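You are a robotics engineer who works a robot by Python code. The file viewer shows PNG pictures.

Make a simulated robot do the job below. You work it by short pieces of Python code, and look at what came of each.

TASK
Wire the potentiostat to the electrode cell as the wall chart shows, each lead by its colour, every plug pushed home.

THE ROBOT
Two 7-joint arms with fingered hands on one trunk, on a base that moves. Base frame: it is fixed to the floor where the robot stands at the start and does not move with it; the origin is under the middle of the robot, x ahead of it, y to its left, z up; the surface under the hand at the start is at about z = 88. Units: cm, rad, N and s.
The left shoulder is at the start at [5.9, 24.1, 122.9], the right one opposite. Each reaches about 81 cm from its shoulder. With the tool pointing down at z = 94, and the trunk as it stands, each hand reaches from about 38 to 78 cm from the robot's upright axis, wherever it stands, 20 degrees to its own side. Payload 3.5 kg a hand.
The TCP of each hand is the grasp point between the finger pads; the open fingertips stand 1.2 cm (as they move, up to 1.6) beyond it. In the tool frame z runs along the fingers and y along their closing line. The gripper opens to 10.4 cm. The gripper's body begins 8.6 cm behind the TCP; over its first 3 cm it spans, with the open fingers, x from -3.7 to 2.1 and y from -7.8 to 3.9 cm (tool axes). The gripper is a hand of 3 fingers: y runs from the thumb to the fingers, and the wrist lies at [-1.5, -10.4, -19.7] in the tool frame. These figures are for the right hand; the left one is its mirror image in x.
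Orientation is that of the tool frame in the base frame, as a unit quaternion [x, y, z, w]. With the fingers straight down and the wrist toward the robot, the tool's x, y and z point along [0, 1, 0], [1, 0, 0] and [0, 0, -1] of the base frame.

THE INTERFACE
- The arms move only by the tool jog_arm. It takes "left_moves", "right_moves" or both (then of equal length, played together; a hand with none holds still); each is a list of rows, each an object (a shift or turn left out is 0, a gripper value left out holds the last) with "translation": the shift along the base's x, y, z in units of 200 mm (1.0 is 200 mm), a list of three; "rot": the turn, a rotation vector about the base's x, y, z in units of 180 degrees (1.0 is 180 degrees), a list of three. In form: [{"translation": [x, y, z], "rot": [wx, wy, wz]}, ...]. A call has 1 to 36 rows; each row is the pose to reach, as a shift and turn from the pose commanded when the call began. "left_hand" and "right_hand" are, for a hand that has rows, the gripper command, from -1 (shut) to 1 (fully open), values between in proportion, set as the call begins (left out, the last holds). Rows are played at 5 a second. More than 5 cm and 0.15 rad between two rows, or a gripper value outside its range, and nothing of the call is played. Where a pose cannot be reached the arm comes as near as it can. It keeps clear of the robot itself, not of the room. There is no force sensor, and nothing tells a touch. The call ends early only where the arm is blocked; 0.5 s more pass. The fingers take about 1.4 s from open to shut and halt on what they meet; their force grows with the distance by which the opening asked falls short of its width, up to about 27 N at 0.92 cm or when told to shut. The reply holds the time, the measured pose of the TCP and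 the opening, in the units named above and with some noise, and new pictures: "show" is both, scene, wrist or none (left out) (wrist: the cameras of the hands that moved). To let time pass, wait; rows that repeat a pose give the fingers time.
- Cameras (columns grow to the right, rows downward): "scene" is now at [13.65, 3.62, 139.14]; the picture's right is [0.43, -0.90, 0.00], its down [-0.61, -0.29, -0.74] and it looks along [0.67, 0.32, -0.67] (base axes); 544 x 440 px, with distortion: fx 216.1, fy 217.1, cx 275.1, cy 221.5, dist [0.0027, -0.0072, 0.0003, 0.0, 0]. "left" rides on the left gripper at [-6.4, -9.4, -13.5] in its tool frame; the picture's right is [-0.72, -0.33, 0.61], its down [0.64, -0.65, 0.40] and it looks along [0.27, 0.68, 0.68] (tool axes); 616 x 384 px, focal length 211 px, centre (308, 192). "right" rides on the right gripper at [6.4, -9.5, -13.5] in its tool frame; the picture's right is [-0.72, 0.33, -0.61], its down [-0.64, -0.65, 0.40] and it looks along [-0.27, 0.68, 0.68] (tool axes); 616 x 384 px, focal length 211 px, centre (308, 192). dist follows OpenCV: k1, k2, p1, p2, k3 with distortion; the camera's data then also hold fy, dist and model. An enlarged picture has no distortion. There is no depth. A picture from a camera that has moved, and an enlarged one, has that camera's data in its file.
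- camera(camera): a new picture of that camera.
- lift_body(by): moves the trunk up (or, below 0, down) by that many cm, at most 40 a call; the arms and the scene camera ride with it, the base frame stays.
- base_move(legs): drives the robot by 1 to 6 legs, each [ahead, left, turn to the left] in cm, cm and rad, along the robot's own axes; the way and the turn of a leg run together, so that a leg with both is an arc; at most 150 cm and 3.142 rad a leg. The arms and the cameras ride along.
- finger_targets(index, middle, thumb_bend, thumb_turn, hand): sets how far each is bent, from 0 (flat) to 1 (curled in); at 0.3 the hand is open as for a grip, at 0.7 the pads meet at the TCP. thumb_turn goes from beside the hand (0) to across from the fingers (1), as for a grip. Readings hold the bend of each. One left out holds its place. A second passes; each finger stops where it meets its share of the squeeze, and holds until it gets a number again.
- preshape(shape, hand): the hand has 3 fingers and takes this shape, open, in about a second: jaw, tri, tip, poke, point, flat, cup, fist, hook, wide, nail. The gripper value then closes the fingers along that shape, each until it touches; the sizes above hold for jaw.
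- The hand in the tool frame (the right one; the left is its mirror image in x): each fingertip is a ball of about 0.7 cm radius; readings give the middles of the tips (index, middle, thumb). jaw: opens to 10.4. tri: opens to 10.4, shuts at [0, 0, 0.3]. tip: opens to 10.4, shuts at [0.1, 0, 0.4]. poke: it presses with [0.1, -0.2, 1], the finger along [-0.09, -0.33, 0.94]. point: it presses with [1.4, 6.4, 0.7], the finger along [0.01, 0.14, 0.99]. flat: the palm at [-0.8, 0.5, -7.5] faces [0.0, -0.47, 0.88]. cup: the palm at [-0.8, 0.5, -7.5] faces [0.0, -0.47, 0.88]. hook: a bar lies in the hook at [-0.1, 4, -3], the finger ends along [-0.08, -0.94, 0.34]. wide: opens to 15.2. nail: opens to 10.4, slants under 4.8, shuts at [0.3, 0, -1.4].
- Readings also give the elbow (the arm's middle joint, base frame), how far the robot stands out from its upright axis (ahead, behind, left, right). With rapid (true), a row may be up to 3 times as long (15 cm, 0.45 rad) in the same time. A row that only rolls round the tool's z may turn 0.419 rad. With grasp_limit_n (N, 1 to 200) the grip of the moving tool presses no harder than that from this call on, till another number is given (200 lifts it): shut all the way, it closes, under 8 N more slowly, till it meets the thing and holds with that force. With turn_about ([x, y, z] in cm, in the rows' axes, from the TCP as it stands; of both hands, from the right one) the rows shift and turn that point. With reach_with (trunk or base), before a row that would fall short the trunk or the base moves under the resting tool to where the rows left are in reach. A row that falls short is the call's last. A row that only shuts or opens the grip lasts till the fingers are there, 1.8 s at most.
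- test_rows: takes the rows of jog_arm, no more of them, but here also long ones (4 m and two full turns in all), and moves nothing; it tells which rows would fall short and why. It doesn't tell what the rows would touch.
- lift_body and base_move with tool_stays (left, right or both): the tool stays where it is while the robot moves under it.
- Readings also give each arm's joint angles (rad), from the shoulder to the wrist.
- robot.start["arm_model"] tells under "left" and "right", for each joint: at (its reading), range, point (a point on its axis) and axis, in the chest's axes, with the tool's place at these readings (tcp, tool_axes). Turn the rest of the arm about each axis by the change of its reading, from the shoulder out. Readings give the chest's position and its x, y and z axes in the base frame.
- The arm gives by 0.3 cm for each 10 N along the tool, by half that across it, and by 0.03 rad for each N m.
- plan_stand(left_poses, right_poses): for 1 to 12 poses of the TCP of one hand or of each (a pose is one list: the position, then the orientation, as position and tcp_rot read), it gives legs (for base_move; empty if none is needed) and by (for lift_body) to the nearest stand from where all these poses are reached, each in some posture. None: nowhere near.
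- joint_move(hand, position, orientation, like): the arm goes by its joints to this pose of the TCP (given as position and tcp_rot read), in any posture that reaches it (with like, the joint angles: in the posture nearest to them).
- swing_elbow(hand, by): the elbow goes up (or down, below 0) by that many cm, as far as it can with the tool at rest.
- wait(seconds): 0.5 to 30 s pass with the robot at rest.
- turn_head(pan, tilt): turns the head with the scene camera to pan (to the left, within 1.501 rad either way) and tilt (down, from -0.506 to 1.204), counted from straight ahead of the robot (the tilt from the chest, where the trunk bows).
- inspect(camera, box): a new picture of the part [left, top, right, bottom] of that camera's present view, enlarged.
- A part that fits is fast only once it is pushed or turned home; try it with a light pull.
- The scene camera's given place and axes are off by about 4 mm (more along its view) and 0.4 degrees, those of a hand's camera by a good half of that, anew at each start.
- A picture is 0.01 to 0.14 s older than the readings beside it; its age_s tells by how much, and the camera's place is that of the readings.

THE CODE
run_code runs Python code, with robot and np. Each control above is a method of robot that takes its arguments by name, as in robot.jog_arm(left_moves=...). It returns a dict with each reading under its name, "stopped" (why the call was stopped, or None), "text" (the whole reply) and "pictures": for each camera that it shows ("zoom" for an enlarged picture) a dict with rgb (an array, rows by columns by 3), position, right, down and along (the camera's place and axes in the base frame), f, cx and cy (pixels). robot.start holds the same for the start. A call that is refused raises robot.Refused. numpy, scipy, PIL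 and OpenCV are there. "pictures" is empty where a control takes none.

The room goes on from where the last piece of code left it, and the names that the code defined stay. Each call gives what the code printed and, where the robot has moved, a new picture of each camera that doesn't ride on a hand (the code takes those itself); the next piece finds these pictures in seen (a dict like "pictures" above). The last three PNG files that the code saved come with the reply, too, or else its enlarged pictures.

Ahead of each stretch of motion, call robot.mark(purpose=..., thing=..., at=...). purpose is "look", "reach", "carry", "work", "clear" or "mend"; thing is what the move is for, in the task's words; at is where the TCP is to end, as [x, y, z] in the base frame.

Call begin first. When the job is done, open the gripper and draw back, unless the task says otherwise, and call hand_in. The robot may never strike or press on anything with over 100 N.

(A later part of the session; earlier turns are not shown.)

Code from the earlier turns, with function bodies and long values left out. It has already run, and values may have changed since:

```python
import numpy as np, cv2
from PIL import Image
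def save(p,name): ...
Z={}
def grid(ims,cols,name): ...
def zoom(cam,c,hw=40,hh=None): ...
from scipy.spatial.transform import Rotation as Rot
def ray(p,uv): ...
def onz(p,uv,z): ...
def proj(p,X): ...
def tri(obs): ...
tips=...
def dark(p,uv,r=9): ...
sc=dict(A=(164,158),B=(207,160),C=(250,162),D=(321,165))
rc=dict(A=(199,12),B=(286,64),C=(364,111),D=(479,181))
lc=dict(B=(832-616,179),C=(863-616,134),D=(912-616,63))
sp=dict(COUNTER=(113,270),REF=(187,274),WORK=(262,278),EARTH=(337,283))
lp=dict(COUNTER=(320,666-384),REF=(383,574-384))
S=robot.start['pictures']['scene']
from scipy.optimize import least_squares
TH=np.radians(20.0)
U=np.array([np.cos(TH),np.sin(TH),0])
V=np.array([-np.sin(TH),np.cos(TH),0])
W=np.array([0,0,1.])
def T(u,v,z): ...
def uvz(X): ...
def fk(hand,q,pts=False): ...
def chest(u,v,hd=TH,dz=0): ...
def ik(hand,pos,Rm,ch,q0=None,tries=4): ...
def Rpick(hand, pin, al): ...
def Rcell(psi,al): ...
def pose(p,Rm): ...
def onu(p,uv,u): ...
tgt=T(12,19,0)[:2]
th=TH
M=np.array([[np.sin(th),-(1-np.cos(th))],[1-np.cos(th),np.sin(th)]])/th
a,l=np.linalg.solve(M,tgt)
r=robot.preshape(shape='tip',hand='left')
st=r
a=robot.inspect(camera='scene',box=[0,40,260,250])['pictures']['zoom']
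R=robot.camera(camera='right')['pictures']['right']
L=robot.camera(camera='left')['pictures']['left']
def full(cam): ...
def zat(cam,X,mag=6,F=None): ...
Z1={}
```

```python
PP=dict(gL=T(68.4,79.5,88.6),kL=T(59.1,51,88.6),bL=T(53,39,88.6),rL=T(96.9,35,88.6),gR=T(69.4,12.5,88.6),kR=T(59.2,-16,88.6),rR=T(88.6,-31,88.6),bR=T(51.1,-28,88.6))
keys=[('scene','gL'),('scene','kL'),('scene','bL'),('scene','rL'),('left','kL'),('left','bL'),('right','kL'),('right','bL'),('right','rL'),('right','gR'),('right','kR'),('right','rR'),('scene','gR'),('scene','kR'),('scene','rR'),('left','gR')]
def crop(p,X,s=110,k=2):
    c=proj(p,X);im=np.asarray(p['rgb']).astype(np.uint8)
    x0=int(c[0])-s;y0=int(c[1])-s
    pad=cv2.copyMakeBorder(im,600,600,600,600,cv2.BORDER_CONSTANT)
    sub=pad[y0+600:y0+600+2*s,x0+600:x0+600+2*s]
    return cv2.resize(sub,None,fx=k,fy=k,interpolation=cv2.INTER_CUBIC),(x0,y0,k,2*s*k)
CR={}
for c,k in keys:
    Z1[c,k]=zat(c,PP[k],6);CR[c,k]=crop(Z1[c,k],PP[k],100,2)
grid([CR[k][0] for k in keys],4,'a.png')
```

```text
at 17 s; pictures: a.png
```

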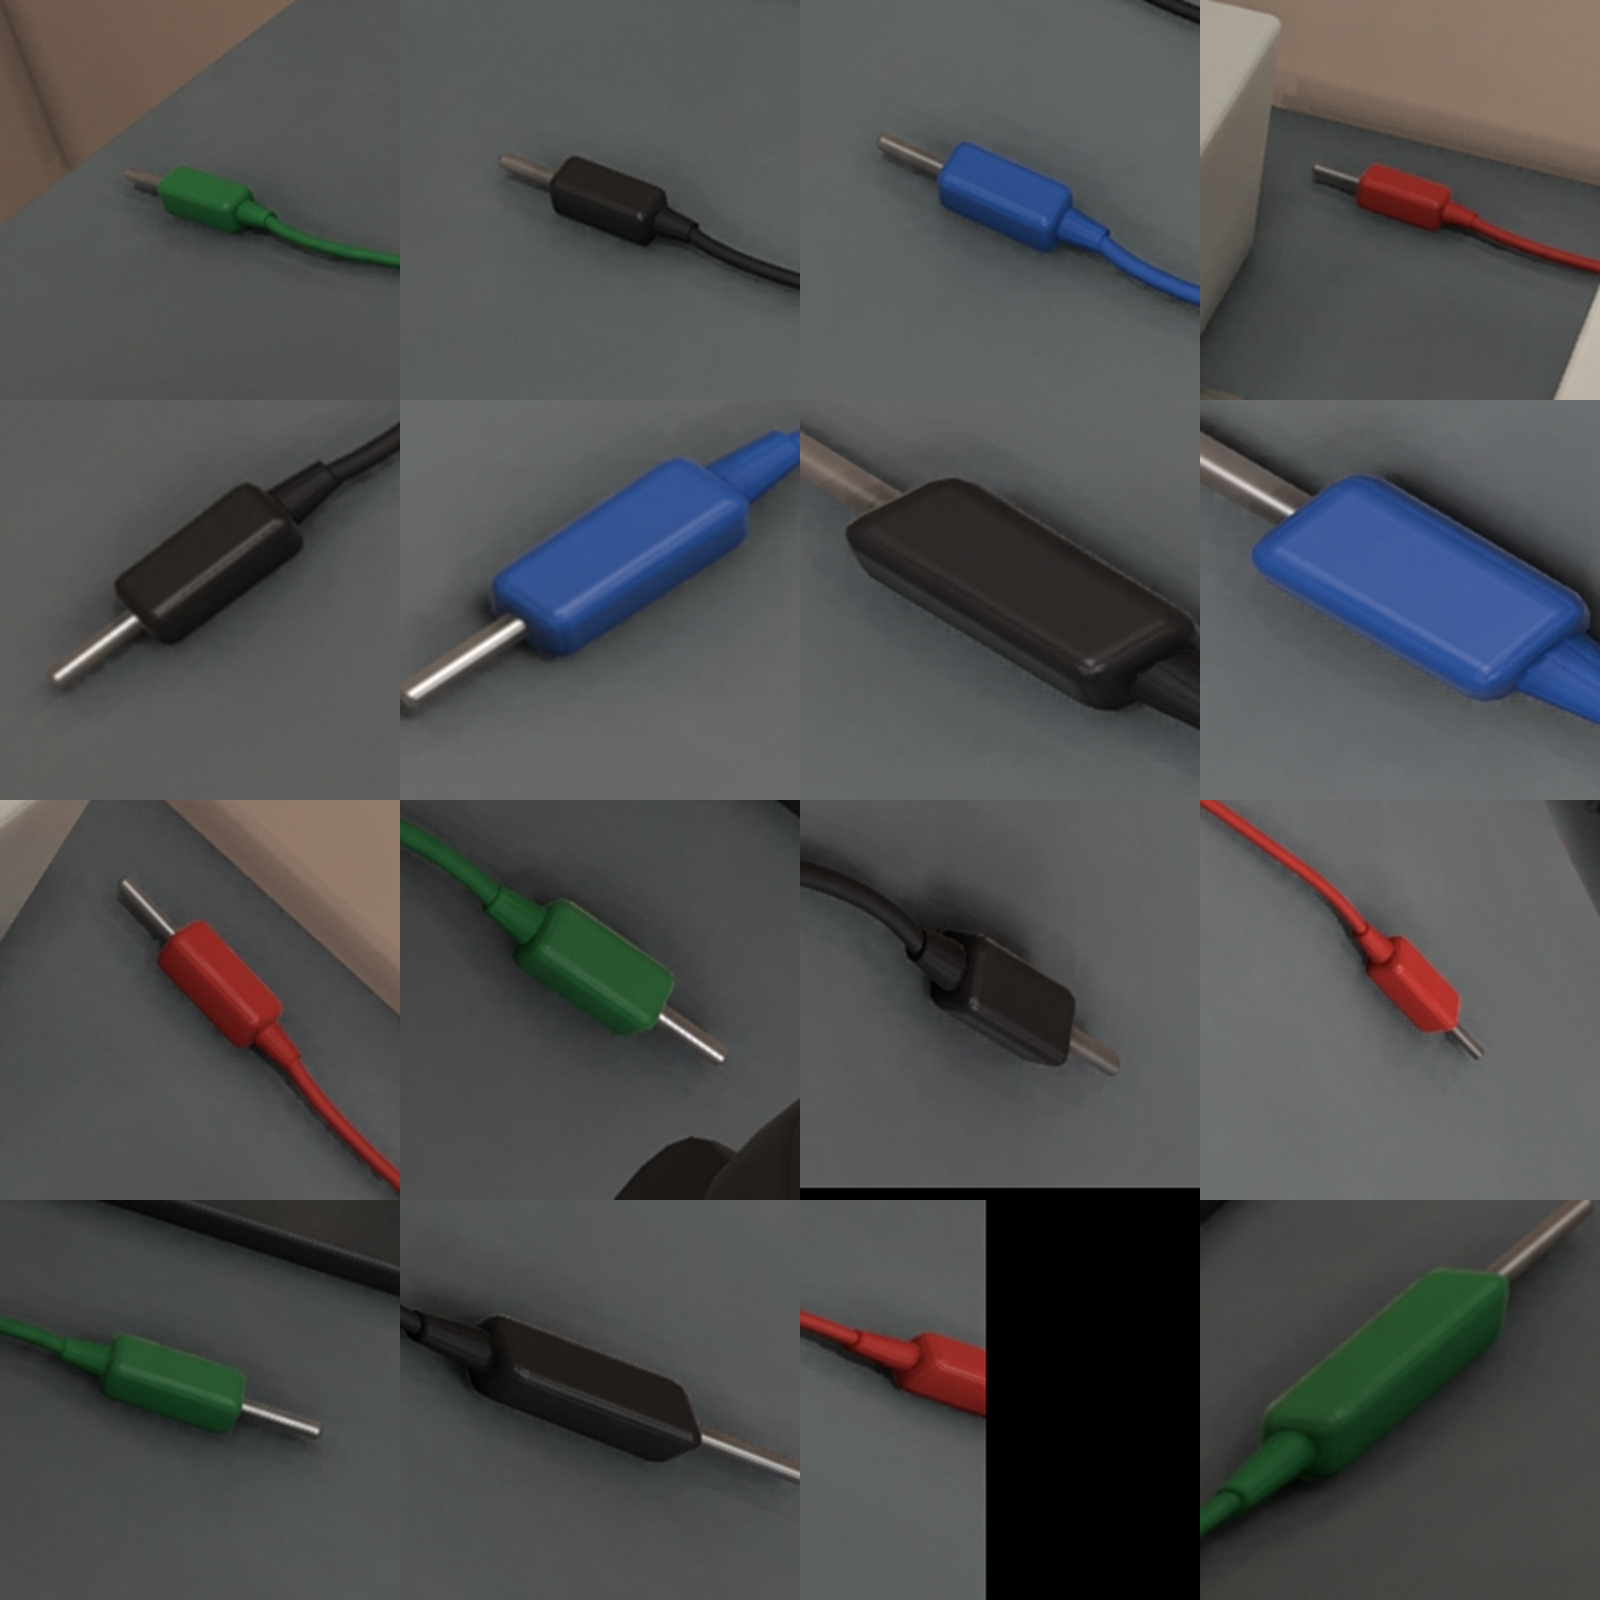

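```python
def uncrop(cr,g):
    x0,y0,k,n=cr[1];return np.array([x0+(g[0]%n)/k,y0+(g[1]%n)/k])
for k in Z: Z[k]['cam']={'R':'right','L':'left'}.get(k[0],'scene')
OB=[]  # (picture, feature, uv (edge coords), sigma px)
def addh(p,name,uv,r=7): OB.append((p,name,dark(p,uv,r)+0.5,0.5))
for k in 'ABCD': addh(Z['cell'],k,sc[k],6)
for k in 'BCD': addh(Z['Rcell'],k,rc[k],11);addh(Z['Lcell'],k,lc[k],6)
addh(Z['Rcell'],'A',rc['A'],11)
for k in sp: addh(Z['pot'],k,sp[k],6)
for k in lp: addh(Z['Lpot'],k,lp[k],7)
for k,uv in zip(sp,[(157,187),(230,210),(307,233),(388,258)]): addh(Z1['scene','pot'],k,uv,6)
for k,uv in zip(sp,[(787,302),(874,225),(966,143),(1065,55)]): addh(Z1['left','pot'],k,(uv[0]-616,uv[1]),9)
for k,uv in zip(list(sp)[1:],[(1456,126),(1606,241),(1744,349)]): addh(Z1['right','pot'],k,(uv[0]-1232,uv[1]),12)
for k,uv in zip('ABCD',[(189,593),(240,606),(292,620),(380,643)]): addh(Z1['scene','cell'],k,(uv[0],uv[1]-442),6)
for k,uv in zip('AB',[(785,533),(849,472)]): addh(Z1['left','cell'],k,(uv[0]-616,uv[1]-442),11)
for k,uv in zip('ABCD',[(1495,519),(1543,560),(1590,600),(1663,662)]): addh(Z1['right','cell'],k,(uv[0]-1232,uv[1]-442),8)
for k in tips: OB.append((Z[k],k+'t',np.array(tips[k])+0.5,2.0))
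OB.append((Z['RkR'],'kRt',np.array([910-616,494-384.]),2));OB.append((Z['Lcell'],'gRt',np.array([1124-616,194.]),2))
tp={('scene','gL'):(127,176),('scene','kL'):(502,161),('scene','bL'):(881,143),('scene','rL'):(1316,173),('left','kL'):(58,682),('left','bL'):(408,698),('right','rL'):(123,885),('right','gR'):(723,1056),('right','kR'):(1115,1066),('right','rR'):(1481,1054),('scene','gR'):(320,1432),('left','gR'):(1588,1203)}
for k,g in tp.items(): OB.append((Z1[k],k[1]+'t',uncrop(CR[k],g),1.5))
sr={('scene','gL'):(272,221),('scene','kL'):(693,233),('scene','bL'):(1104,241),('scene','rL'):(1473,220),('left','kL'):(329,474),('left','bL'):(790,447),('right','rL'):(293,1060),('right','gR'):(495,900),('right','kR'):(917,945),('right','rR'):(1365,935),('scene','gR'):(66,1349),('scene','kR'):(415,1324),('scene','rR'):(858,1338),('left','gR'):(1233,1500)}
for k,g in sr.items(): OB.append((Z1[k],k[1]+'s',uncrop(CR[k],g),1.5))
CAL={c:np.zeros(6) for c in ('scene','left','right')}
def cor(p,cal=None):
    c=(cal or CAL)[p['cam']]
    B=np.c_[p['right'],p['down'],p['along']];u_,s_,v_=np.linalg.svd(B);B=u_@v_
    B2=B@Rot.from_rotvec(c[3:]).as_matrix()
    q=dict(p);q['position']=np.array(p['position'])+B@c[:3];q['right'],q['down'],q['along']=B2.T
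    return q
FT={}
def ba(verbose=True):
    names=sorted({o[1] for o in OB if sum(1 for q in OB if q[1]==o[1])>=2})
    ob=[o for o in OB if o[1] in names]
    X0=[FT[n] if n in FT else tri([(o[0],o[2]) for o in ob if o[1]==n])[0] for n in names]
    cams=list(CAL);idx=np.array([names.index(o[1]) for o in ob]);ci=np.array([cams.index(o[0]['cam']) for o in ob])
    Bs=[]
    for o in ob:
        B=np.c_[o[0]['right'],o[0]['down'],o[0]['along']];u_,s_,v_=np.linalg.svd(B);Bs.append(u_@v_)
    Bs=np.array(Bs);Ps=np.array([o[0]['position'] for o in ob]);fs=np.array([o[0]['f'] for o in ob]);cs=np.array([[o[0]['cx'],o[0]['cy']] for o in ob]);uv=np.array([o[2] for o in ob]);sg=np.array([o[3] for o in ob])
    pri=np.array([[.4,.4,.6,.007,.007,.007],[.25,.25,.35,.004,.004,.004],[.25,.25,.35,.004,.004,.004]])
    def res(x):
        C=x[:18].reshape(3,6);X=x[18:].reshape(-1,3)
        v=np.einsum('nij,ni->nj',Bs,X[idx]-Ps)-C[ci,:3]
        v=np.einsum('nij,ni->nj',Rot.from_rotvec(C[:,3:]).as_matrix()[ci],v)
        return cs+fs[:,None]*v[:,:2]/v[:,2:]-uv
    def f(x): return np.r_[(res(x)/sg[:,None]).ravel(),(x[:18].reshape(3,6)/pri).ravel()]
    r=least_squares(f,np.r_[np.concatenate([CAL[c] for c in cams]),np.ravel(X0)],loss='soft_l1',f_scale=2,x_scale='jac')
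    sd=np.sqrt(np.diag(np.linalg.inv(r.jac.T@r.jac)))
    for i,c in enumerate(cams):
        CAL[c]=r.x[6*i:6*i+6]
        if verbose: print(c,CAL[c][:3],np.degrees(CAL[c][3:]),'sd',sd[6*i:6*i+3],np.degrees(sd[6*i+3:6*i+6]))
    e=res(r.x)
    for i,n in enumerate(names):
        FT[n]=r.x[18+3*i:21+3*i]
        if verbose: print(n,uvz(FT[n]),sd[18+3*i:21+3*i],np.round(np.linalg.norm(e[idx==i],axis=1),1))
ba()
```

```text
scene [ 0.19 -0.05 -0.58] [ 0.21 -0.    0.12] sd [0.17 0.2  0.2 ] [0.12 0.09 0.07]
left [-0.05  0.29  0.27] [-0.09 -0.05 -0.08] sd [0.17 0.18 0.23] [0.11 0.11 0.07]
right [ 0.23  0.11 -0.04] [ 0.11 -0.07  0.14] sd [0.2  0.18 0.25] [0.14 0.13 0.07]
A [80.4  21.75 99.14] [0.32 0.22 0.25] [0.6 0.4 0.1 0.2 0.3]
B [80.4  18.55 99.14] [0.32 0.22 0.25] [0.6 0.4 0.3 0.1 0.2 0.3]
C [80.37 15.34 99.16] [0.32 0.22 0.25] [0.7 0.3 0.2 0.1 0.1]
COUNTER [75.94 60.79 92.  ] [0.3  0.23 0.26] [0.2 0.3 0.5 0.1]
D [80.36 10.14 99.16] [0.32 0.22 0.25] [0.7 0.3 0.2 0.1 0. ]
EARTH [75.89 42.77 92.02] [0.3  0.21 0.26] [0.1 0.4 0.1 0.2]
REF [75.9  54.78 92.04] [0.3  0.23 0.26] [0.3 0.3 0.6 0.2 0.7]
WORK [75.9  48.78 92.04] [0.3  0.22 0.26] [0.1 0.5 0.2 0.4]
bLs [53.14 36.38 88.74] [0.25 0.18 0.28] [0.8 0.5]
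bLt [53.29 42.09 88.78] [0.25 0.18 0.27] [0.7 0.9 0.3]
gLt [68.75 82.8  88.83] [0.34 0.79 0.52] [0.6 0.6]
gRs [69.89 15.24 88.63] [0.31 0.2  0.28] [0.1 0.1 0.2]
gRt [69.88  9.58 88.73] [0.31 0.2  0.27] [0.2 0.8 2.  0.2 1.1]
kLs [59.41 48.39 88.65] [0.27 0.2  0.3 ] [0.6 0.4]
kLt [59.3  54.06 88.78] [0.26 0.21 0.28] [1.3 0.7 1. ]
kRs [ 59.32 -13.65  88.66] [0.33 0.23 0.32] [0.4 0.4]
kRt [ 59.31 -19.4   88.64] [0.32 0.22 0.28] [1.4 2.5 0.3]
rLs [98.05 32.49 88.34] [0.72 0.38 0.62] [0.2 0.2]
rLt [98.38 38.1  88.53] [0.46 0.32 0.37] [1.7 2.1 1.2]
rRs [ 89.46 -29.02  88.87] [0.56 0.33 0.39] [0.7 0.5]
rRt [ 88.97 -34.81  88.63] [0.45 0.28 0.31] [0.9 0.7]
at 17 s; pictures: none, as the robot has not moved
```

```python
DIM=dict(pin=1.8,body=2.9,rel=1.0,w=1.3,rp=0.2)
def plugwire(tip,d,side):
    d=d/np.linalg.norm(d);s=side-d*(side@d);s/=np.linalg.norm(s);t=np.cross(d,s);h=DIM['w']/2
    f=tip-d*DIM['pin'];b=f-d*DIM['body'];e=b-d*DIM['rel'];Ls=[]
    cs=[s*h+t*h,s*h-t*h,-s*h-t*h,-s*h+t*h]
    for i in range(4):
        Ls+=[(f+cs[i],b+cs[i]),(f+cs[i],f+cs[(i+1)%4]),(b+cs[i],b+cs[(i+1)%4])]
    circ=[(s*np.cos(a)+t*np.sin(a)) for a in np.linspace(0,2*np.pi,13)]
    for c0,rr in ((tip,.2),(f,.2),(e,.25)):
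        for i in range(12): Ls.append((c0+circ[i]*rr,c0+circ[i+1]*rr))
    return Ls
def overlay(p,X,lines=(),pts=(),s=110,k=3,col=(255,255,0)):
    q=cor(p);im,(x0,y0,k,n)=crop(q,X,s,k);im=im.copy()
    g=lambda P:tuple(np.round(((proj(q,P)-[x0,y0])*k-0.5)*8).astype(int).tolist())
    for a,b in lines: cv2.line(im,g(a),g(b),col,1,cv2.LINE_AA,3)
    for a in pts: cv2.circle(im,g(a),16,(255,0,255),-1,cv2.LINE_AA,3)
    return im,(x0,y0,k,n)
ims=[]
for c,k in [('scene','kL'),('left','kL'),('right','kL'),('scene','bL'),('left','bL'),('right','bL')]:
    t=FT[k+'t'];d=t-FT[k+'s'];d[2]=0;d/=np.linalg.norm(d)
    ims.append(overlay(Z1[c,k],t-2.8*d,plugwire(t,d,W),s=140,k=2)[0])
grid(ims,3,'a.png')
```

```text
at 17 s; pictures: a.png
```

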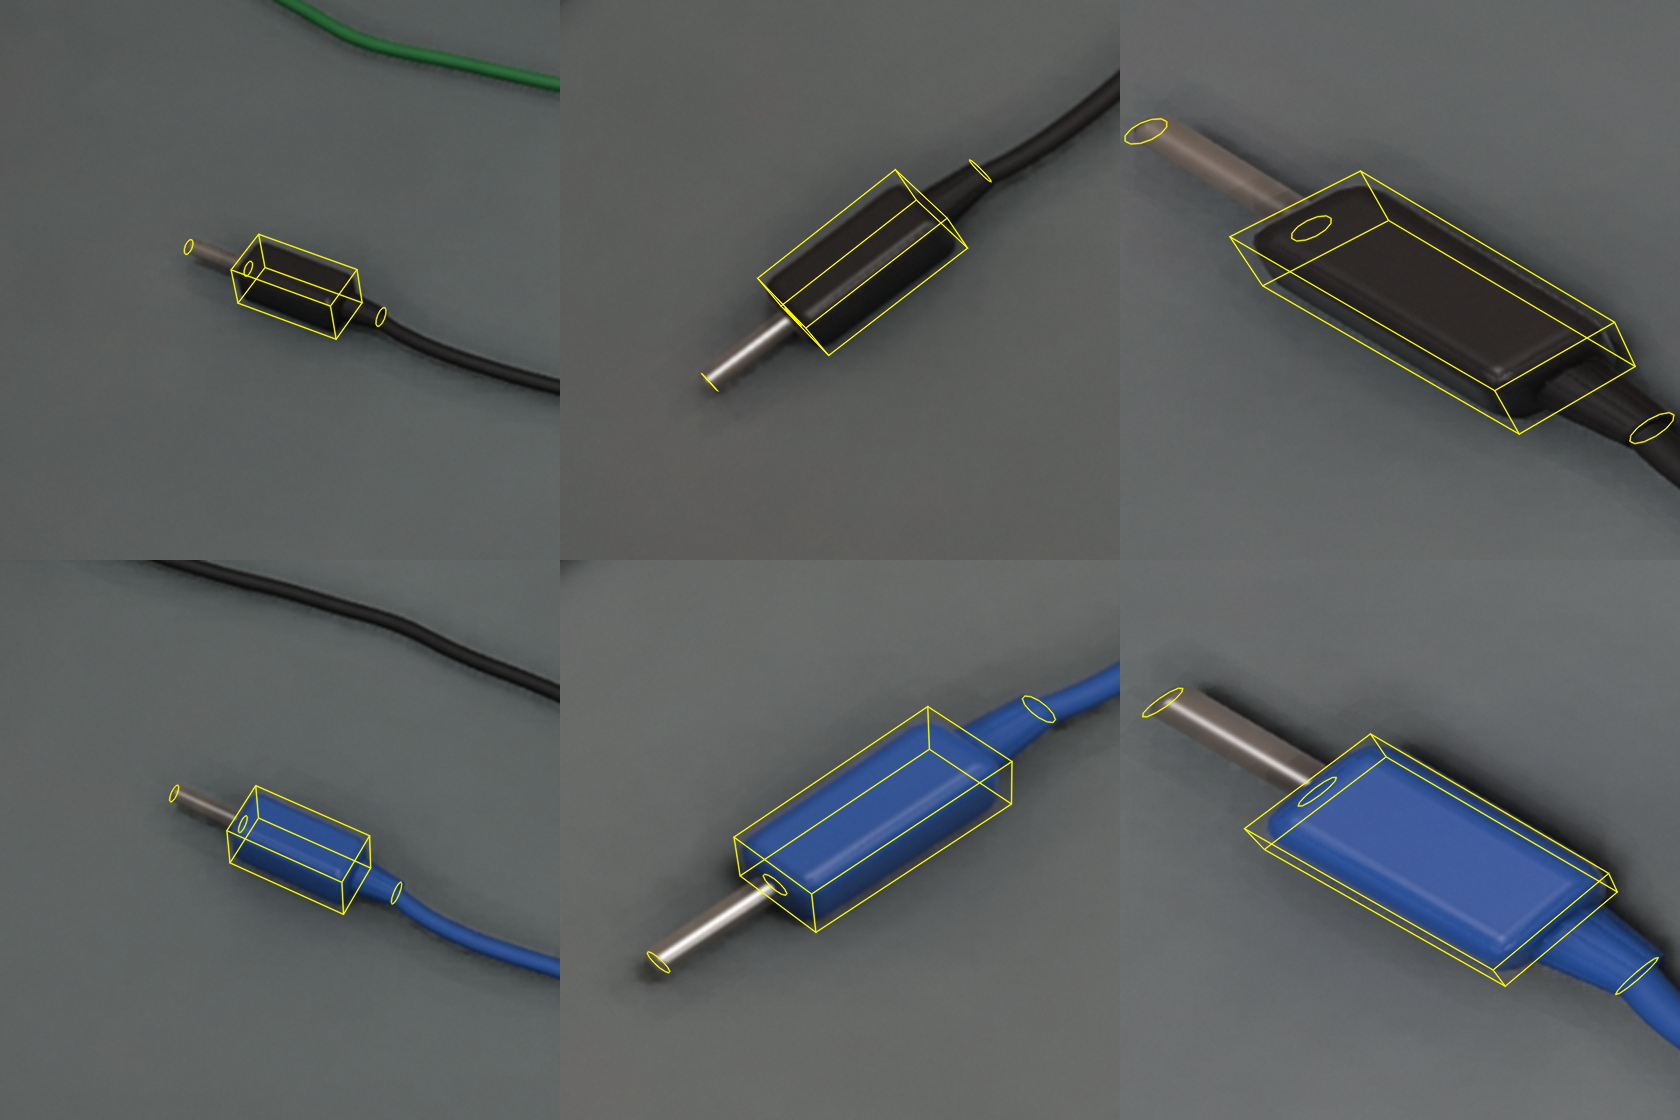

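```python
from scipy.spatial.transform import Slerp
from scipy.interpolate import PchipInterpolator
DIM.update(w=1.2,body=2.85,rel=1.05)
ZP=88.7
def meas(r,h): return np.array(r[h+'_position'],float),Rot.from_quat(r[h+'_tcp_rot']).as_matrix()
CMD={h:meas(st,h) for h in ('left','right')}
def path(h,wps,step=3.5,rstep=0.11,n=None,ease=True):
    P=[CMD[h][0]]+[np.array(w[0],float) for w in wps];Rs=[CMD[h][1]]+[w[1] for w in wps]
    ds=[max(np.linalg.norm(P[i+1]-P[i])/step,Rot.from_matrix(Rs[i+1]@Rs[i].T).magnitude()/rstep,1e-3) for i in range(len(wps))]
    s=np.r_[0,np.cumsum(ds)]
    if n is None: n=max(1,int(np.ceil(s[-1]*(1.15 if ease and s[-1]>3 else 1))))
    t=np.arange(1,n+1)/n
    if ease and n>3:
        tt=np.linspace(0,1,400);vel=np.minimum(1,np.minimum(0.35+tt/0.15*0.65,0.3+(1-tt)/0.2*0.7));c=np.cumsum(vel);c=(c-c[0])/(c[-1]-c[0]);t=np.interp(t,tt,c)
    t=np.clip(t*s[-1],0,s[-1])
    pos=PchipInterpolator(s,np.array(P),axis=0)(t) if len(wps)>1 else P[0]+np.outer(t/s[-1],P[1]-P[0])
    rot=Slerp(s,Rot.from_matrix(np.array(Rs)))(t).as_matrix()
    return list(zip(pos,rot))
def rows(h,ps):
    p0,R0=CMD[h]
    return [dict(translation=((p-p0)/20).tolist(),rot=(Rot.from_matrix(Rm@R0.T).as_rotvec()/np.pi).tolist()) for p,Rm in ps]
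def state(r,hs=('left','right')):
    for h in hs:
        p,Rm=meas(r,h)
        print(h,'uvz',uvz(p),'err',uvz(p-CMD[h][0]),'rot err deg',np.degrees(Rot.from_matrix(Rm@CMD[h][1].T).as_rotvec()),'w',r[h+'_grip_width'],'tips',r[h+'_fingertips'],'q',r[h+'_joint angles'],'elbow',uvz(r[h+'_elbow']))
    print('stopped',r['stopped'],'chest',uvz(r['chest position']))
def play(left=None,right=None,test=False,**kw):
    global st
    a={}
    if left is not None: a['left_moves']=rows('left',left)
    if right is not None: a['right_moves']=rows('right',right)
    if test: print(robot.test_rows(**a)['text']);return
    r=robot.jog_arm(**a,**kw);st=r
    for h,ps in (('left',left),('right',right)):
        if ps is not None: CMD[h]=(np.array(ps[-1][0]),ps[-1][1])
    state(r,[h for h,ps in (('left',left),('right',right)) if ps is not None])
    if r['stopped']: print(r['text'])
    return r
def both(lw,rw,**k):
    n=max(len(path('left',lw,**k)),len(path('right',rw,**k)))
    return path('left',lw,n=n,**k),path('right',rw,n=n,**k)
def mark(purpose,thing,p): robot.mark(purpose=purpose,thing=thing,at=[round(float(x),1) for x in p])
def Rz(deg): return Rot.from_euler('z',deg,degrees=True).as_matrix()
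def Rax(ax,deg): return Rot.from_rotvec(np.array(ax)/np.linalg.norm(ax)*np.radians(deg)).as_matrix()
t=onz(cor(Z1['scene','gL']),uncrop(CR['scene','gL'],tp['scene','gL']),ZP);s_=onz(cor(Z1['scene','gL']),uncrop(CR['scene','gL'],sr['scene','gL']),ZP)
print(uvz(t),uvz(s_))
d=(t-s_)/np.linalg.norm(t-s_);gp=(t+s_)/2-d*(3.45-2.85)
AL=np.radians(30)
Rg=Rpick('left',d,AL)
pre=gp-Rg[:,2]*0.6+W*5
Rstd=np.c_[V,U,-W]
Robs=Rz(45)@Rax(V,-20)@Rstd
Pobs=T(62,20,99)
camo=Pobs+Robs@np.array([6.4,-9.5,-13.5]);print('cam',uvz(camo),'wrist',uvz(Pobs+Robs@np.array([-1.5,-10.4,-19.7])))
pc=dict(position=camo,right=Robs@[-.72,.33,-.61],down=Robs@[-.64,-.65,.4],along=Robs@[-.27,.68,.68],f=211,cx=308,cy=192)
for k in sp: print(k,proj(pc,FT[k]),uvz(camo-FT[k]))
print(proj(pc,T(66,55,95)),proj(pc,gp))
lp_,rp_=both([(pre,Rg)],[(Pobs,Robs)]);print(len(lp_))
play(lp_,rp_,test=True)
```

```text
[68.82 82.96 88.7 ] [68.99 77.21 88.7 ]
cam [ 47.9   14.95 108.44] wrist [ 51.39   7.26 113.95]
COUNTER [243.03  92.65] [-28.05 -45.84  16.43]
REF [251.36 108.55] [-28.01 -39.83  16.4 ]
WORK [260.71 126.51] [-28.   -33.83  16.4 ]
EARTH [271.2  146.76] [-28.   -27.82  16.41]
[215.77  70.4 ] [189.09  44.9 ]
13
every row is in reach
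left fingertips at the last pose, as now bent (base frame): [[43.1, 100.2, 94.0], [38.0, 96.4, 98.7], [32.1, 95.9, 94.0]]
right fingertips at the last pose, as now bent (base frame): [[53.1, 45.1, 100.7], [54.7, 44.5, 100.7], [49.0, 34.9, 96.8]]
at 19 s; pictures: scene
```

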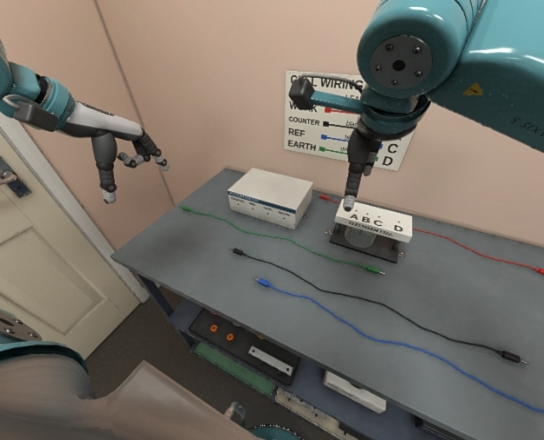

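```python
Pobs=T(65,18,100)
def gv(w): return float(np.clip(w/10.4*2-1,-1,1))
mark('reach','green lead, left plug',gp)
lp_,rp_=both([(pre,Rg)],[(Pobs,Robs)])
r=play(lp_,rp_,left_hand=gv(2.4))
L=full('left');R=full('right')
zl=zat('left',gp+W*2,3,L);zr=zat('right',gp+W*2,6,R);zs=zat('scene',gp+W*3,6)
grid([L['rgb'],R['rgb'],zl['rgb'],zr['rgb'],zs['rgb']],3,'a.png')
```

```text
left uvz [69.04 78.97 94.1 ] err [ 0.11 -0.21 -0.12] rot err deg [-0.26  0.3   0.03] w 2.63 tips [[-0.02, 1.87, 0.46], [0.9, -0.26, -4.75], [-0.07, -2.0, 0.39]] q [0.749, 0.97, -0.428, 1.272, 0.538, -1.045, -0.059] elbow [ 31.08  67.29 110.21]
right uvz [ 64.77  17.82 100.11] err [-0.23 -0.18  0.11] rot err deg [ 0.05 -0.04 -0.11] w 10.33 tips [[0.57, 5.8, 0.32], [-1.2, 5.92, 0.36], [-0.03, -5.95, 0.26]] q [1.463, 0.635, -1.569, 1.906, -2.45, 0.686, -2.311] elbow [ 43.23 -20.61 117.21]
stopped None chest [ 16.02  19.23 123.21]
at 22 s; pictures: scene, a.png
```

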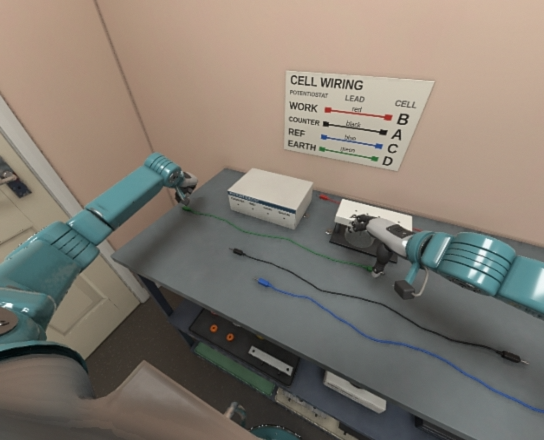

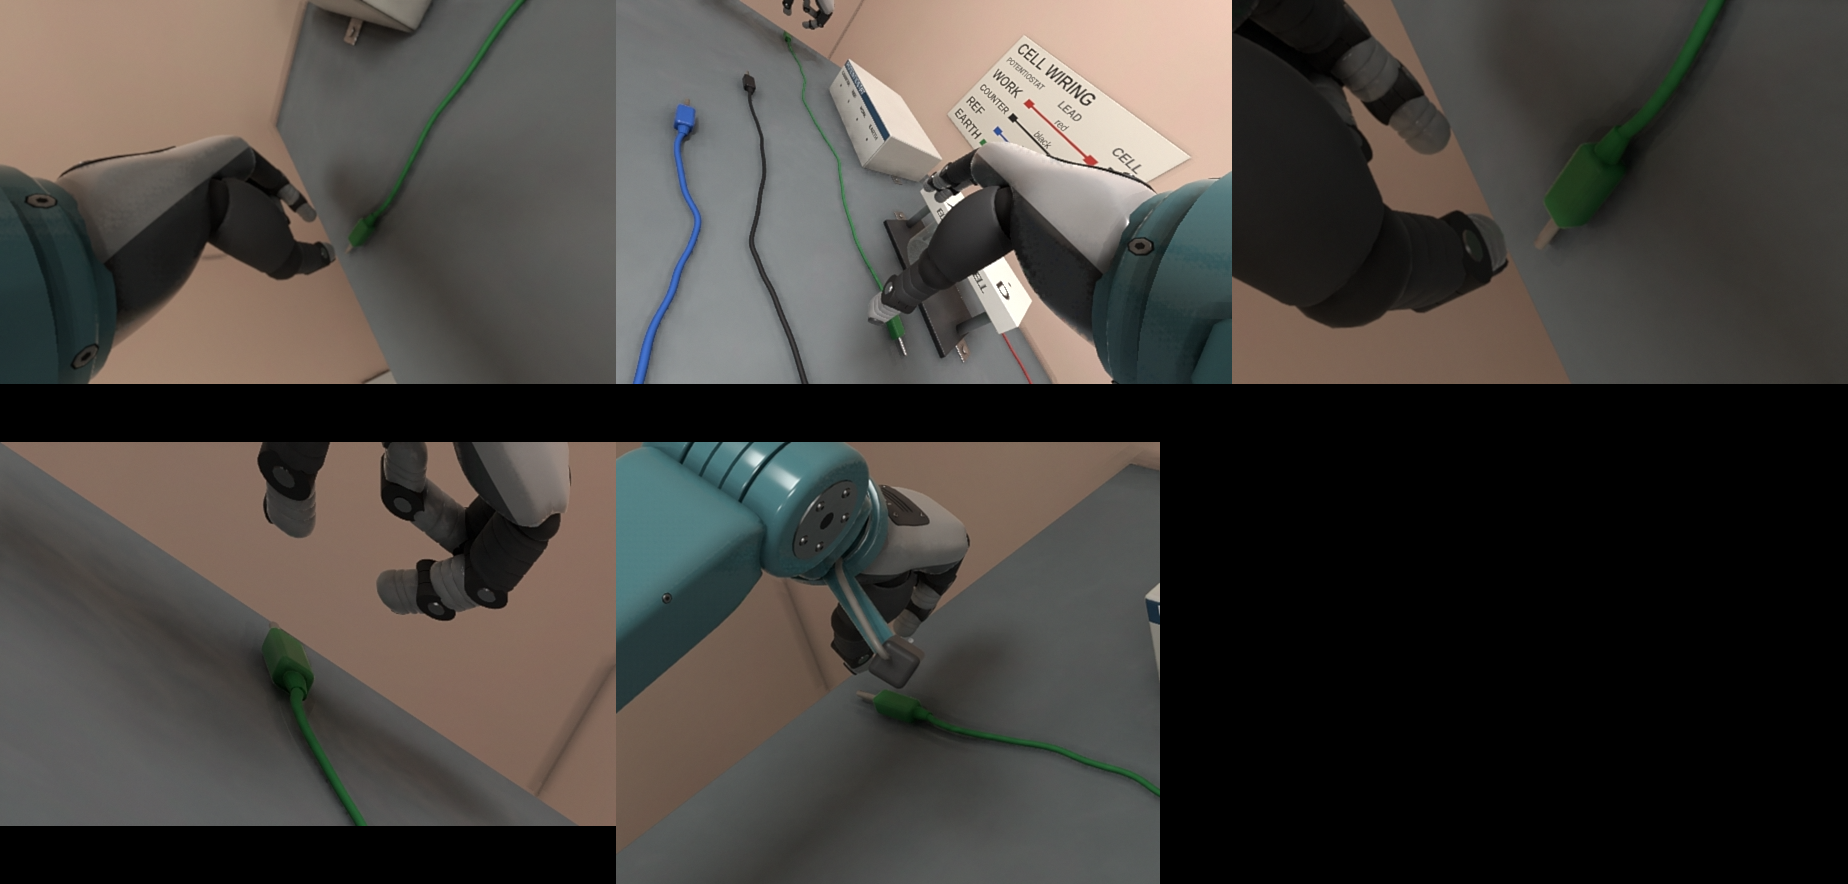

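```python
for i in range(3):
    r=robot.camera(camera='left');print(r.get('left_position'),r.get('left_tcp_rot'),r['pictures']['left']['position'].tolist(),r['pictures']['left']['along'].tolist())
print(r['text'])
def autoh(cam,names,mag=6,F=None,show=None):
    F=F or full(cam);out=[]
    for n in names:
        p=zat(cam,FT[n],mag,F);q=cor(p);c=proj(q,FT[n])
        dist=np.linalg.norm(FT[n]-q['position']);rad=int(np.ceil(0.3*q['f']/((FT[n]-q['position'])@q['along'])*1.3))+3
        uv=dark(p,c-0.5,rad+3);uv=dark(p,uv,rad)+0.5
        print(cam,n,'pred',c,'found',uv-c)
        out.append((p,n,uv,0.5))
    return out
o=autoh('right',list(sp));OB+=o
zl=zat('left',gp,6);zs=zat('scene',gp,6);zr=zat('right',gp,6)
c1=overlay(zl,gp,plugwire(t,d,W),s=180,k=2);c2=overlay(zs,gp,plugwire(t,d,W),s=90,k=4);c3=overlay(zr,gp,plugwire(t,d,W),s=90,k=4)
grid([c1[0],c2[0],c3[0]],3,'a.png')
```

```text
None None [33.59, 82.93, 102.71] [0.4233, 0.7813, -0.4587]
None None [33.59, 82.93, 102.71] [0.4233, 0.7813, -0.4587]
None None [33.59, 82.93, 102.71] [0.4233, 0.7813, -0.4587]
taken
right COUNTER pred [301.21 194.3 ] found [3.79 6.17]
right REF pred [304.55 192.83] found [4.23 7.45]
right WORK pred [301.71 192.07] found [4.37 7.67]
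right EARTH pred [302.27 193.23] found [4.54 7.59]
at 22 s; pictures: none, as the robot has not moved
```

```python
ba()
c1=overlay(zl,gp,plugwire(t,d,W),s=160,k=2);c2=overlay(zs,gp,plugwire(t,d,W),s=80,k=4);c3=overlay(zr,gp,plugwire(t,d,W),s=80,k=4)
grid([c1[0],c2[0],c3[0]],3,'a.png')
```

```text
scene [ 0.2  -0.18 -0.43] [ 0.23 -0.08  0.05] sd [0.09 0.18 0.15] [0.11 0.06 0.04]
left [-0.2   0.3   0.42] [-0.15 -0.12 -0.15] sd [0.12 0.14 0.13] [0.09 0.1  0.04]
right [ 0.17 -0.12  0.06] [ 0.19 -0.08  0.08] sd [0.17 0.1  0.12] [0.1  0.1  0.04]
A [80.7  21.94 99.07] [0.06 0.08 0.19] [0.6 0.4 0.1 0.2 0.3]
B [80.7  18.73 99.07] [0.06 0.08 0.19] [0.6 0.4 0.4 0.1 0.2 0.3]
C [80.68 15.52 99.09] [0.07 0.08 0.19] [0.7 0.4 0.2 0.1 0. ]
COUNTER [76.13 61.03 91.96] [0.07 0.07 0.19] [0.3 0.1 0.6 0.3 0.1]
D [80.68 10.31 99.09] [0.07 0.08 0.19] [0.7 0.3 0.2 0.1 0. ]
EARTH [76.15 43.   91.94] [0.06 0.07 0.18] [0.1 0.4 0.1 0.3 0.1]
REF [76.14 55.03 91.95] [0.07 0.07 0.19] [0.3 0.2 0.6 0.2 0.6 0. ]
WORK [76.14 49.01 91.95] [0.06 0.07 0.18] [0.1 0.5 0.2 0.4 0.1]
bLs [53.36 36.55 88.65] [0.08 0.07 0.22] [0.8 0.5]
bLt [53.5  42.27 88.69] [0.07 0.06 0.2 ] [0.7 0.9 0.3]
gLt [68.91 83.09 88.74] [0.2  0.74 0.47] [0.6 0.5]
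gRs [70.19 15.4  88.53] [0.1  0.08 0.21] [0.2 0.1 0.2]
gRt [70.19  9.73 88.63] [0.08 0.08 0.19] [0.1 0.8 1.9 0.2 1.1]
kLs [59.62 48.59 88.56] [0.11 0.08 0.24] [0.6 0.4]
kLt [59.5  54.27 88.7 ] [0.08 0.08 0.21] [1.3 0.7 0.9]
kRs [ 59.63 -13.56  88.58] [0.14 0.14 0.26] [0.4 0.4]
kRt [ 59.64 -19.33  88.55] [0.11 0.1  0.22] [1.3 2.5 0.3]
rLs [98.39 32.74 88.25] [0.61 0.3  0.59] [0.2 0.1]
rLt [98.69 38.35 88.45] [0.28 0.21 0.32] [1.7 2.1 1.2]
rRs [ 89.84 -28.88  88.82] [0.4  0.22 0.34] [0.5 0.4]
rRt [ 89.37 -34.7   88.56] [0.23 0.14 0.26] [1.  0.8]
at 22 s; pictures: a.png
```

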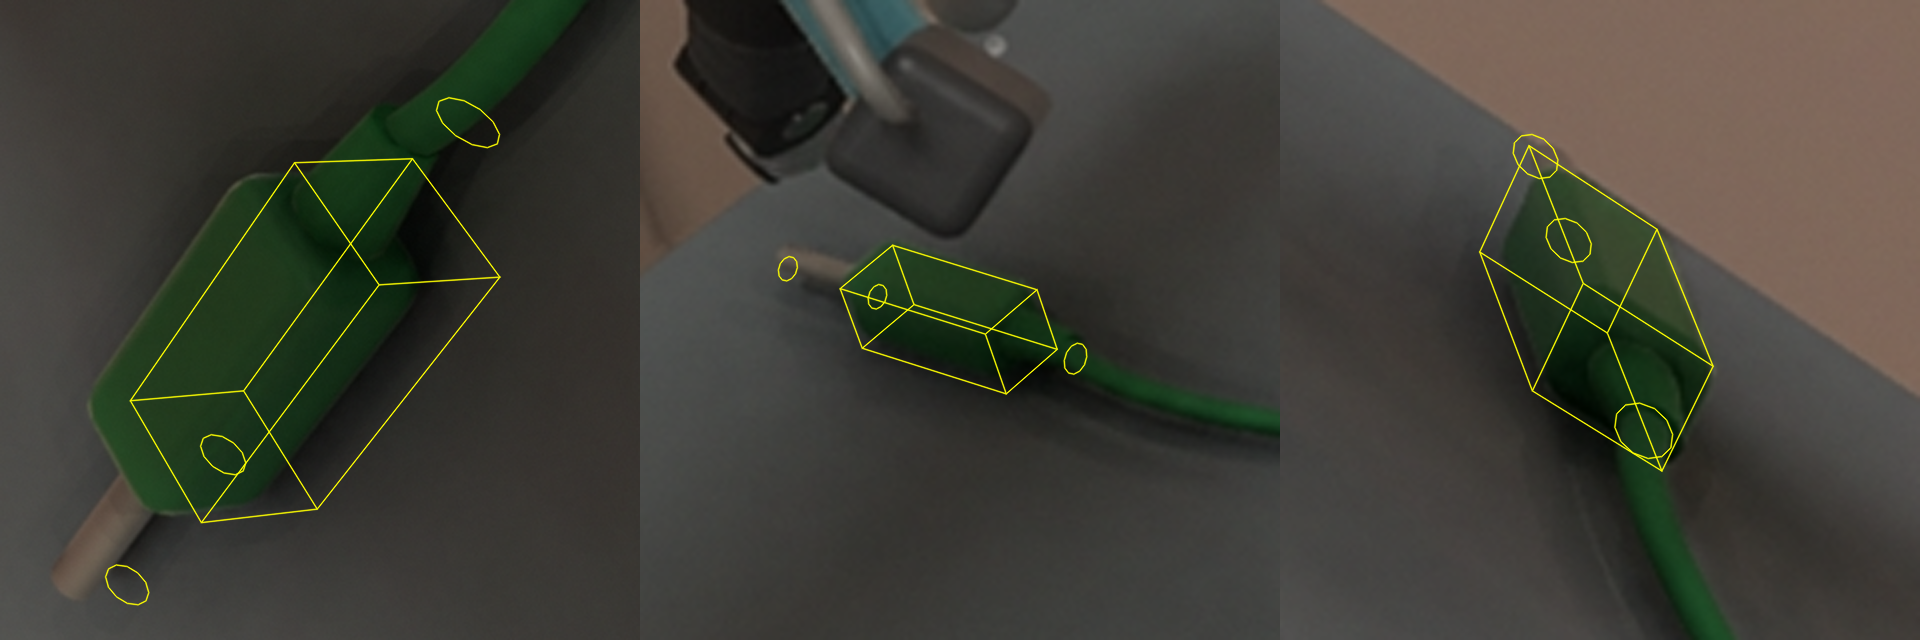

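```python
OB+=[(zl,'gLt',uncrop(c1,(73,579)),2.0),(zl,'gLs',uncrop(c1,(411,131)),2.0),(zr,'gLs',uncrop(c3,(370,432)),1.5),(zs,'gLt',uncrop(c2,(150,262)),1.5),(zs,'gLs',uncrop(c2,(432,347)),1.5)]
ba()
t=FT['gLt'];s_=FT['gLs'];d=t-s_;print(np.linalg.norm(d));d[2]=0;d/=np.linalg.norm(d)
c1=overlay(zl,gp,plugwire(t,d,W),s=160,k=2);c2=overlay(zs,gp,plugwire(t,d,W),s=80,k=4);c3=overlay(zr,gp,plugwire(t,d,W),s=80,k=4)
grid([c1[0],c2[0],c3[0]],3,'a.png')
for h in ('left','right'):
    F=full(h);p,Rm=meas(st,h);B=np.c_[F['right'],F['down'],F['along']]
    print(h,np.round(Rm.T@(F['position']-p),3).tolist(),np.round(Rm.T@B,4).tolist())
    F={'left':L,'right':R}[h]
for h in ('left','right'):
    F={'left':Z['Lpot'],'right':Z['RkR']}[h];p,Rm=meas(robot.start,h);B=np.c_[F['right'],F['down'],F['along']]
    print(h,np.round(Rm.T@(F['position']-p),3).tolist(),np.round(Rm.T@B,4).tolist())
```

```text
scene [ 0.26 -0.37 -0.69] [ 0.27 -0.02  0.08] sd [0.08 0.15 0.1 ] [0.11 0.05 0.04]
left [-0.21  0.16  0.19] [-0.02 -0.24 -0.14] sd [0.11 0.09 0.08] [0.06 0.07 0.03]
right [ 0.43 -0.17 -0.13] [ 0.19 -0.01  0.14] sd [0.12 0.09 0.09] [0.1  0.09 0.04]
A [80.73 21.79 99.39] [0.05 0.05 0.13] [0.7 0.4 0.1 0.1 0.3]
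B [80.73 18.58 99.39] [0.05 0.05 0.13] [0.7 0.4 0.5 0.1 0.2 0.2]
C [80.71 15.36 99.42] [0.05 0.06 0.13] [0.8 0.4 0.4 0.1 0. ]
COUNTER [76.2  60.89 92.29] [0.05 0.05 0.12] [0.3 0.3 0.5 0.3 0.2]
D [80.7  10.15 99.43] [0.06 0.06 0.13] [0.7 0.3 0.4 0.2 0.1]
EARTH [76.21 42.86 92.25] [0.04 0.05 0.11] [0.2 0.3 0.2 0.3 0.1]
REF [76.21 54.89 92.28] [0.05 0.05 0.12] [0.3 0.3 0.5 0.2 0.6 0.1]
WORK [76.21 48.88 92.27] [0.04 0.05 0.11] [0.1 0.4 0.2 0.4 0.1]
bLs [53.4  36.44 88.94] [0.08 0.05 0.17] [0.8 0.5]
bLt [53.55 42.16 89.  ] [0.06 0.05 0.14] [0.7 0.9 0.2]
gLs [69.2  77.34 89.02] [0.06 0.13 0.16] [0.7 0.3 0.8 0.9]
gLt [69.31 83.38 88.79] [0.1  0.42 0.31] [0.7 1.3 0.9 1.8]
gRs [70.25 15.25 88.8 ] [0.09 0.06 0.17] [0.4 0.  0.3]
gRt [70.24  9.58 88.9 ] [0.07 0.06 0.15] [0.3 1.  1.4 0.4 1.1]
kLs [59.66 48.47 88.88] [0.1  0.06 0.2 ] [0.6 0.4]
kLt [59.55 54.15 89.02] [0.07 0.07 0.15] [1.3 0.6 1. ]
kRs [ 59.63 -13.72  88.86] [0.14 0.13 0.22] [0.4 0.3]
kRt [ 59.63 -19.48  88.86] [0.1  0.08 0.17] [1.3 2.6 0.4]
rLs [98.48 32.57 88.56] [0.61 0.29 0.58] [0.1 0.1]
rLt [98.77 38.19 88.78] [0.28 0.2  0.28] [1.8 2.1 1.2]
rRs [ 89.84 -29.09  89.13] [0.4  0.2  0.31] [0.4 0.3]
rRt [ 89.36 -34.9   88.89] [0.23 0.12 0.21] [1.  0.7]
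6.038736592164667
left [-6.369, -9.539, -13.514] [[-0.7191, 0.6413, 0.2676], [-0.3258, -0.6515, 0.6852], [0.6138, 0.4055, 0.6774]]
right [6.369, -9.416, -13.439] [[-0.7177, -0.6416, -0.2706], [0.3264, -0.6533, 0.6832], [-0.6152, 0.4019, 0.6783]]
left [-6.52, -9.47, -13.47] [[-0.7193, 0.6408, 0.2682], [-0.326, -0.6523, 0.6843], [0.6134, 0.4047, 0.6781]]
right [6.44, -9.48, -13.53] [[-0.7187, -0.641, -0.2695], [0.3263, -0.6531, 0.6833], [-0.614, 0.4031, 0.6785]]
at 22 s; pictures: a.png
```

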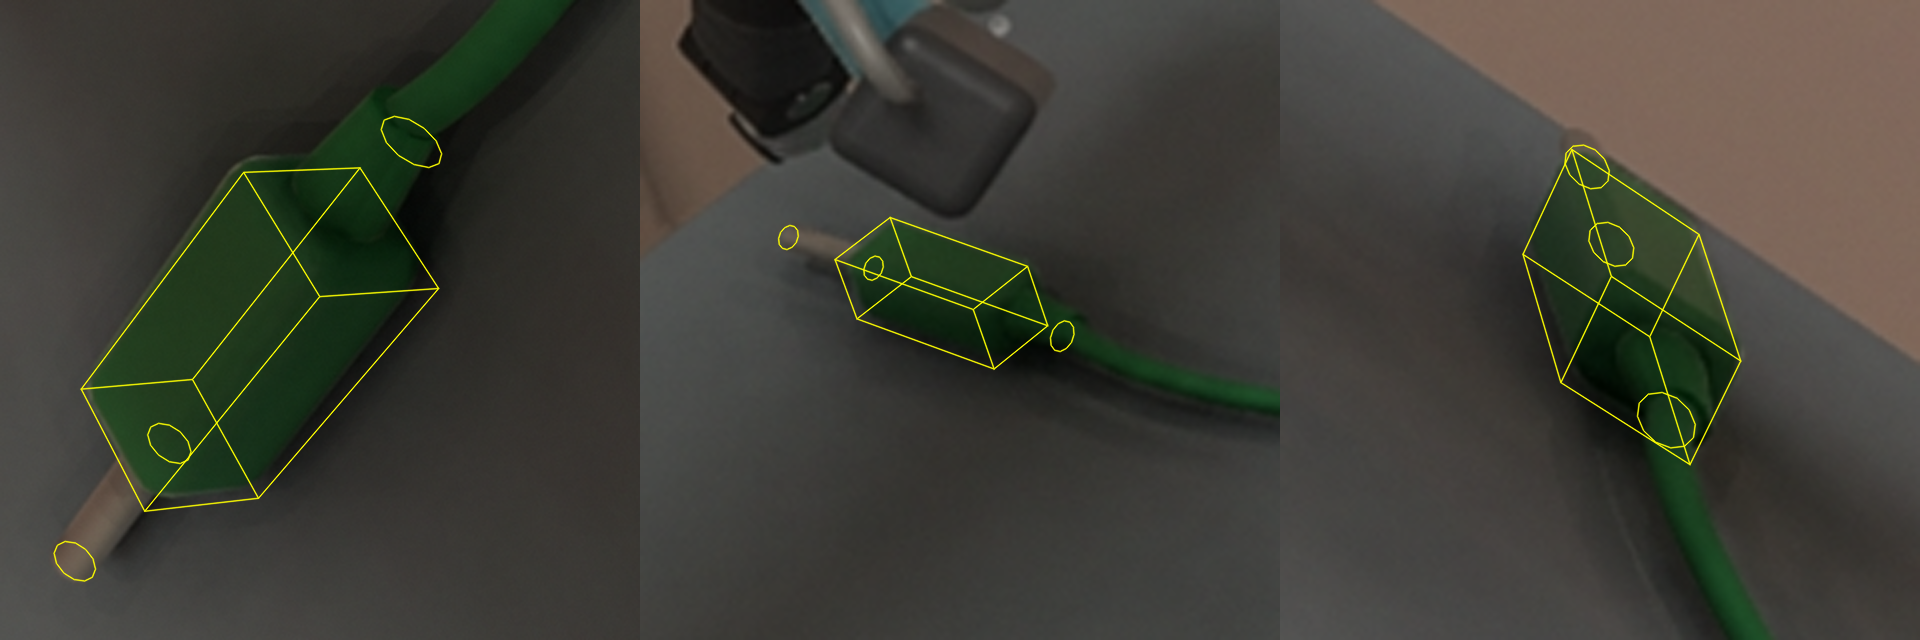

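```python
MB={'left':np.array([[-0.7191,0.641,0.2685],[-0.326,-0.6525,0.6842],[0.6137,0.4043,0.678]])}
MB['right']=np.array([[-0.7191,-0.641,-0.2685],[0.326,-0.6525,0.6842],[-0.6137,0.4043,0.678]])
for h in MB:
    u_,s__,v_=np.linalg.svd(MB[h]);MB[h]=u_@v_
MP={'left':np.array([-6.43,-9.48,-13.5]),'right':np.array([6.43,-9.48,-13.5])}
def tool(h,F=None):
    F=F or full(h);B=np.c_[F['right'],F['down'],F['along']];u_,s__,v_=np.linalg.svd(B);Rm=u_@v_@MB[h].T
    return np.array(F['position'])-Rm@MP[h],Rm
def ball(p,X,r=0.7):
    q=cor(p);v=X-q['position'];v/=np.linalg.norm(v);a=np.cross(v,W);a/=np.linalg.norm(a);b=np.cross(v,a)
    c=[X+r*(a*np.cos(x)+b*np.sin(x)) for x in np.linspace(0,2*np.pi,25)]
    return list(zip(c[:-1],c[1:]))
p,Rm=tool('left');print(uvz(p),uvz(p-CMD['left'][0]),np.degrees(Rot.from_matrix(Rm@CMD['left'][1].T).as_rotvec()))
ft=[p+Rm@np.array(x) for x in st['left_fingertips']]
ims=[]
for cam,s,k in (('left',160,2),('scene',80,4),('right',160,2)):
    z_=zat(cam,p,4 if cam=='left' else 6)
    ims.append(overlay(z_,p,sum([ball(z_,x) for x in ft],[]),s=s,k=k)[0])
grid(ims,3,'a.png')
```

```text
[69.   79.   94.14] [ 0.08 -0.19 -0.08] [-0.28  0.26 -0.04]
at 22 s; pictures: a.png
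```

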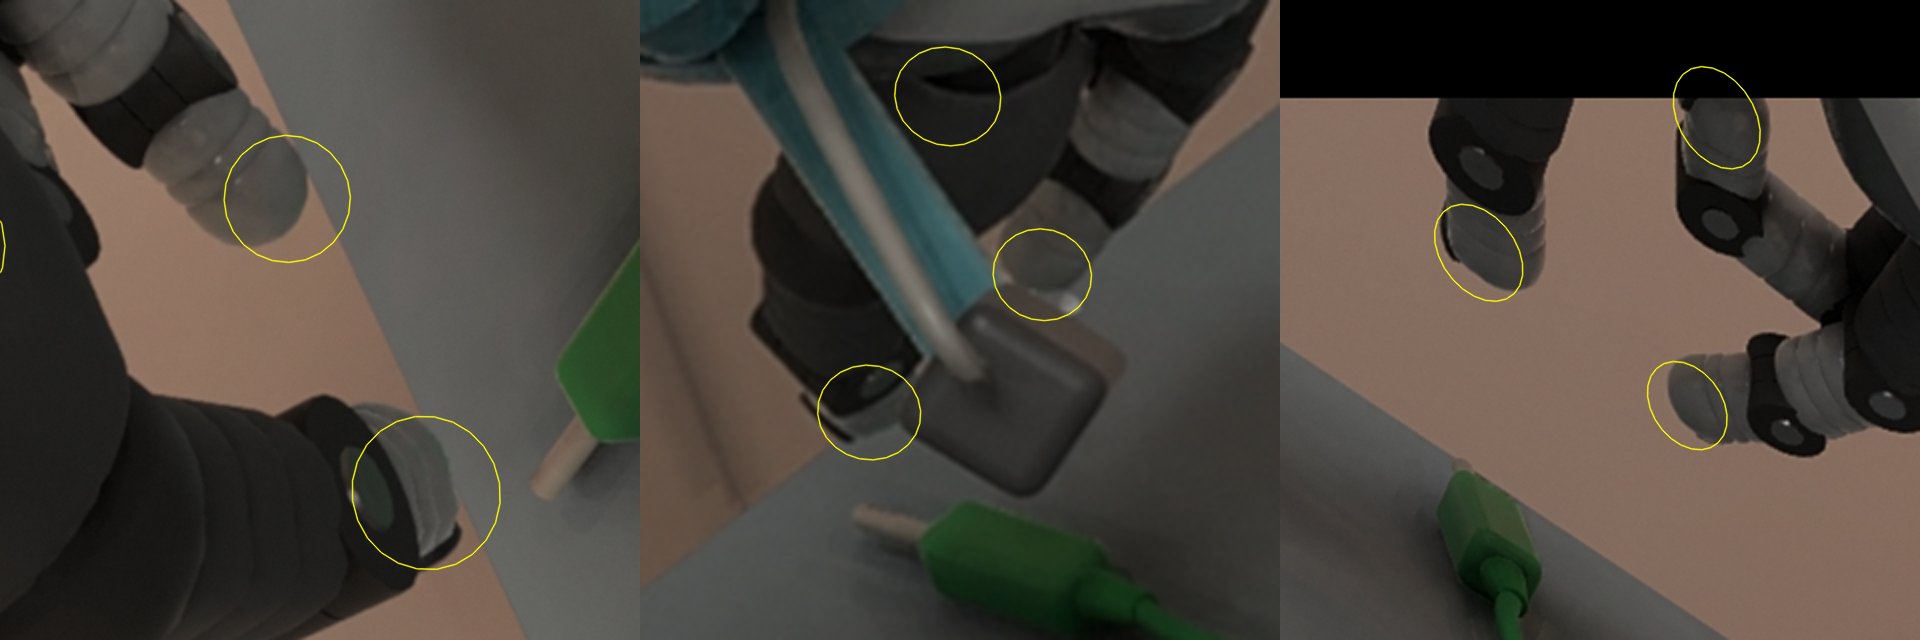

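```python
L0=np.array(Image.open('L.png'));R0=np.array(Image.open('R.png'))[:,::-1]
def up(im,x0,y0,w,h,k): return cv2.resize(np.clip(im[y0:y0+h,x0:x0+w].astype(float)*1.6,0,255).astype(np.uint8),None,fx=k,fy=k,interpolation=cv2.INTER_CUBIC)
a=up(L0,190,125,190,210,4);b=up(R0,190,125,190,210,4)
for im in (a,b):
    for x in range(0,760,80): cv2.line(im,(x,0),(x,840),(255,255,0),1)
    for y in range(0,840,80): cv2.line(im,(0,y),(760,y),(255,255,0),1)
grid([a,b],2,'a.png')
p,Rm=tool('right');ftr=[p+Rm@np.array(x) for x in st['right_fingertips']]
ims=[]
for cam,X,s,k in (('right',ftr[0],160,2),('right',ftr[2],160,2),('scene',p,160,2)):
    z_=zat(cam,X,5 if cam=='right' else 6)
    ims.append(overlay(z_,X,sum([ball(z_,x) for x in ftr],[]),s=s,k=k)[0])
grid(ims,3,'b.png')
```

```text
at 22 s; pictures: a.png, b.png
```

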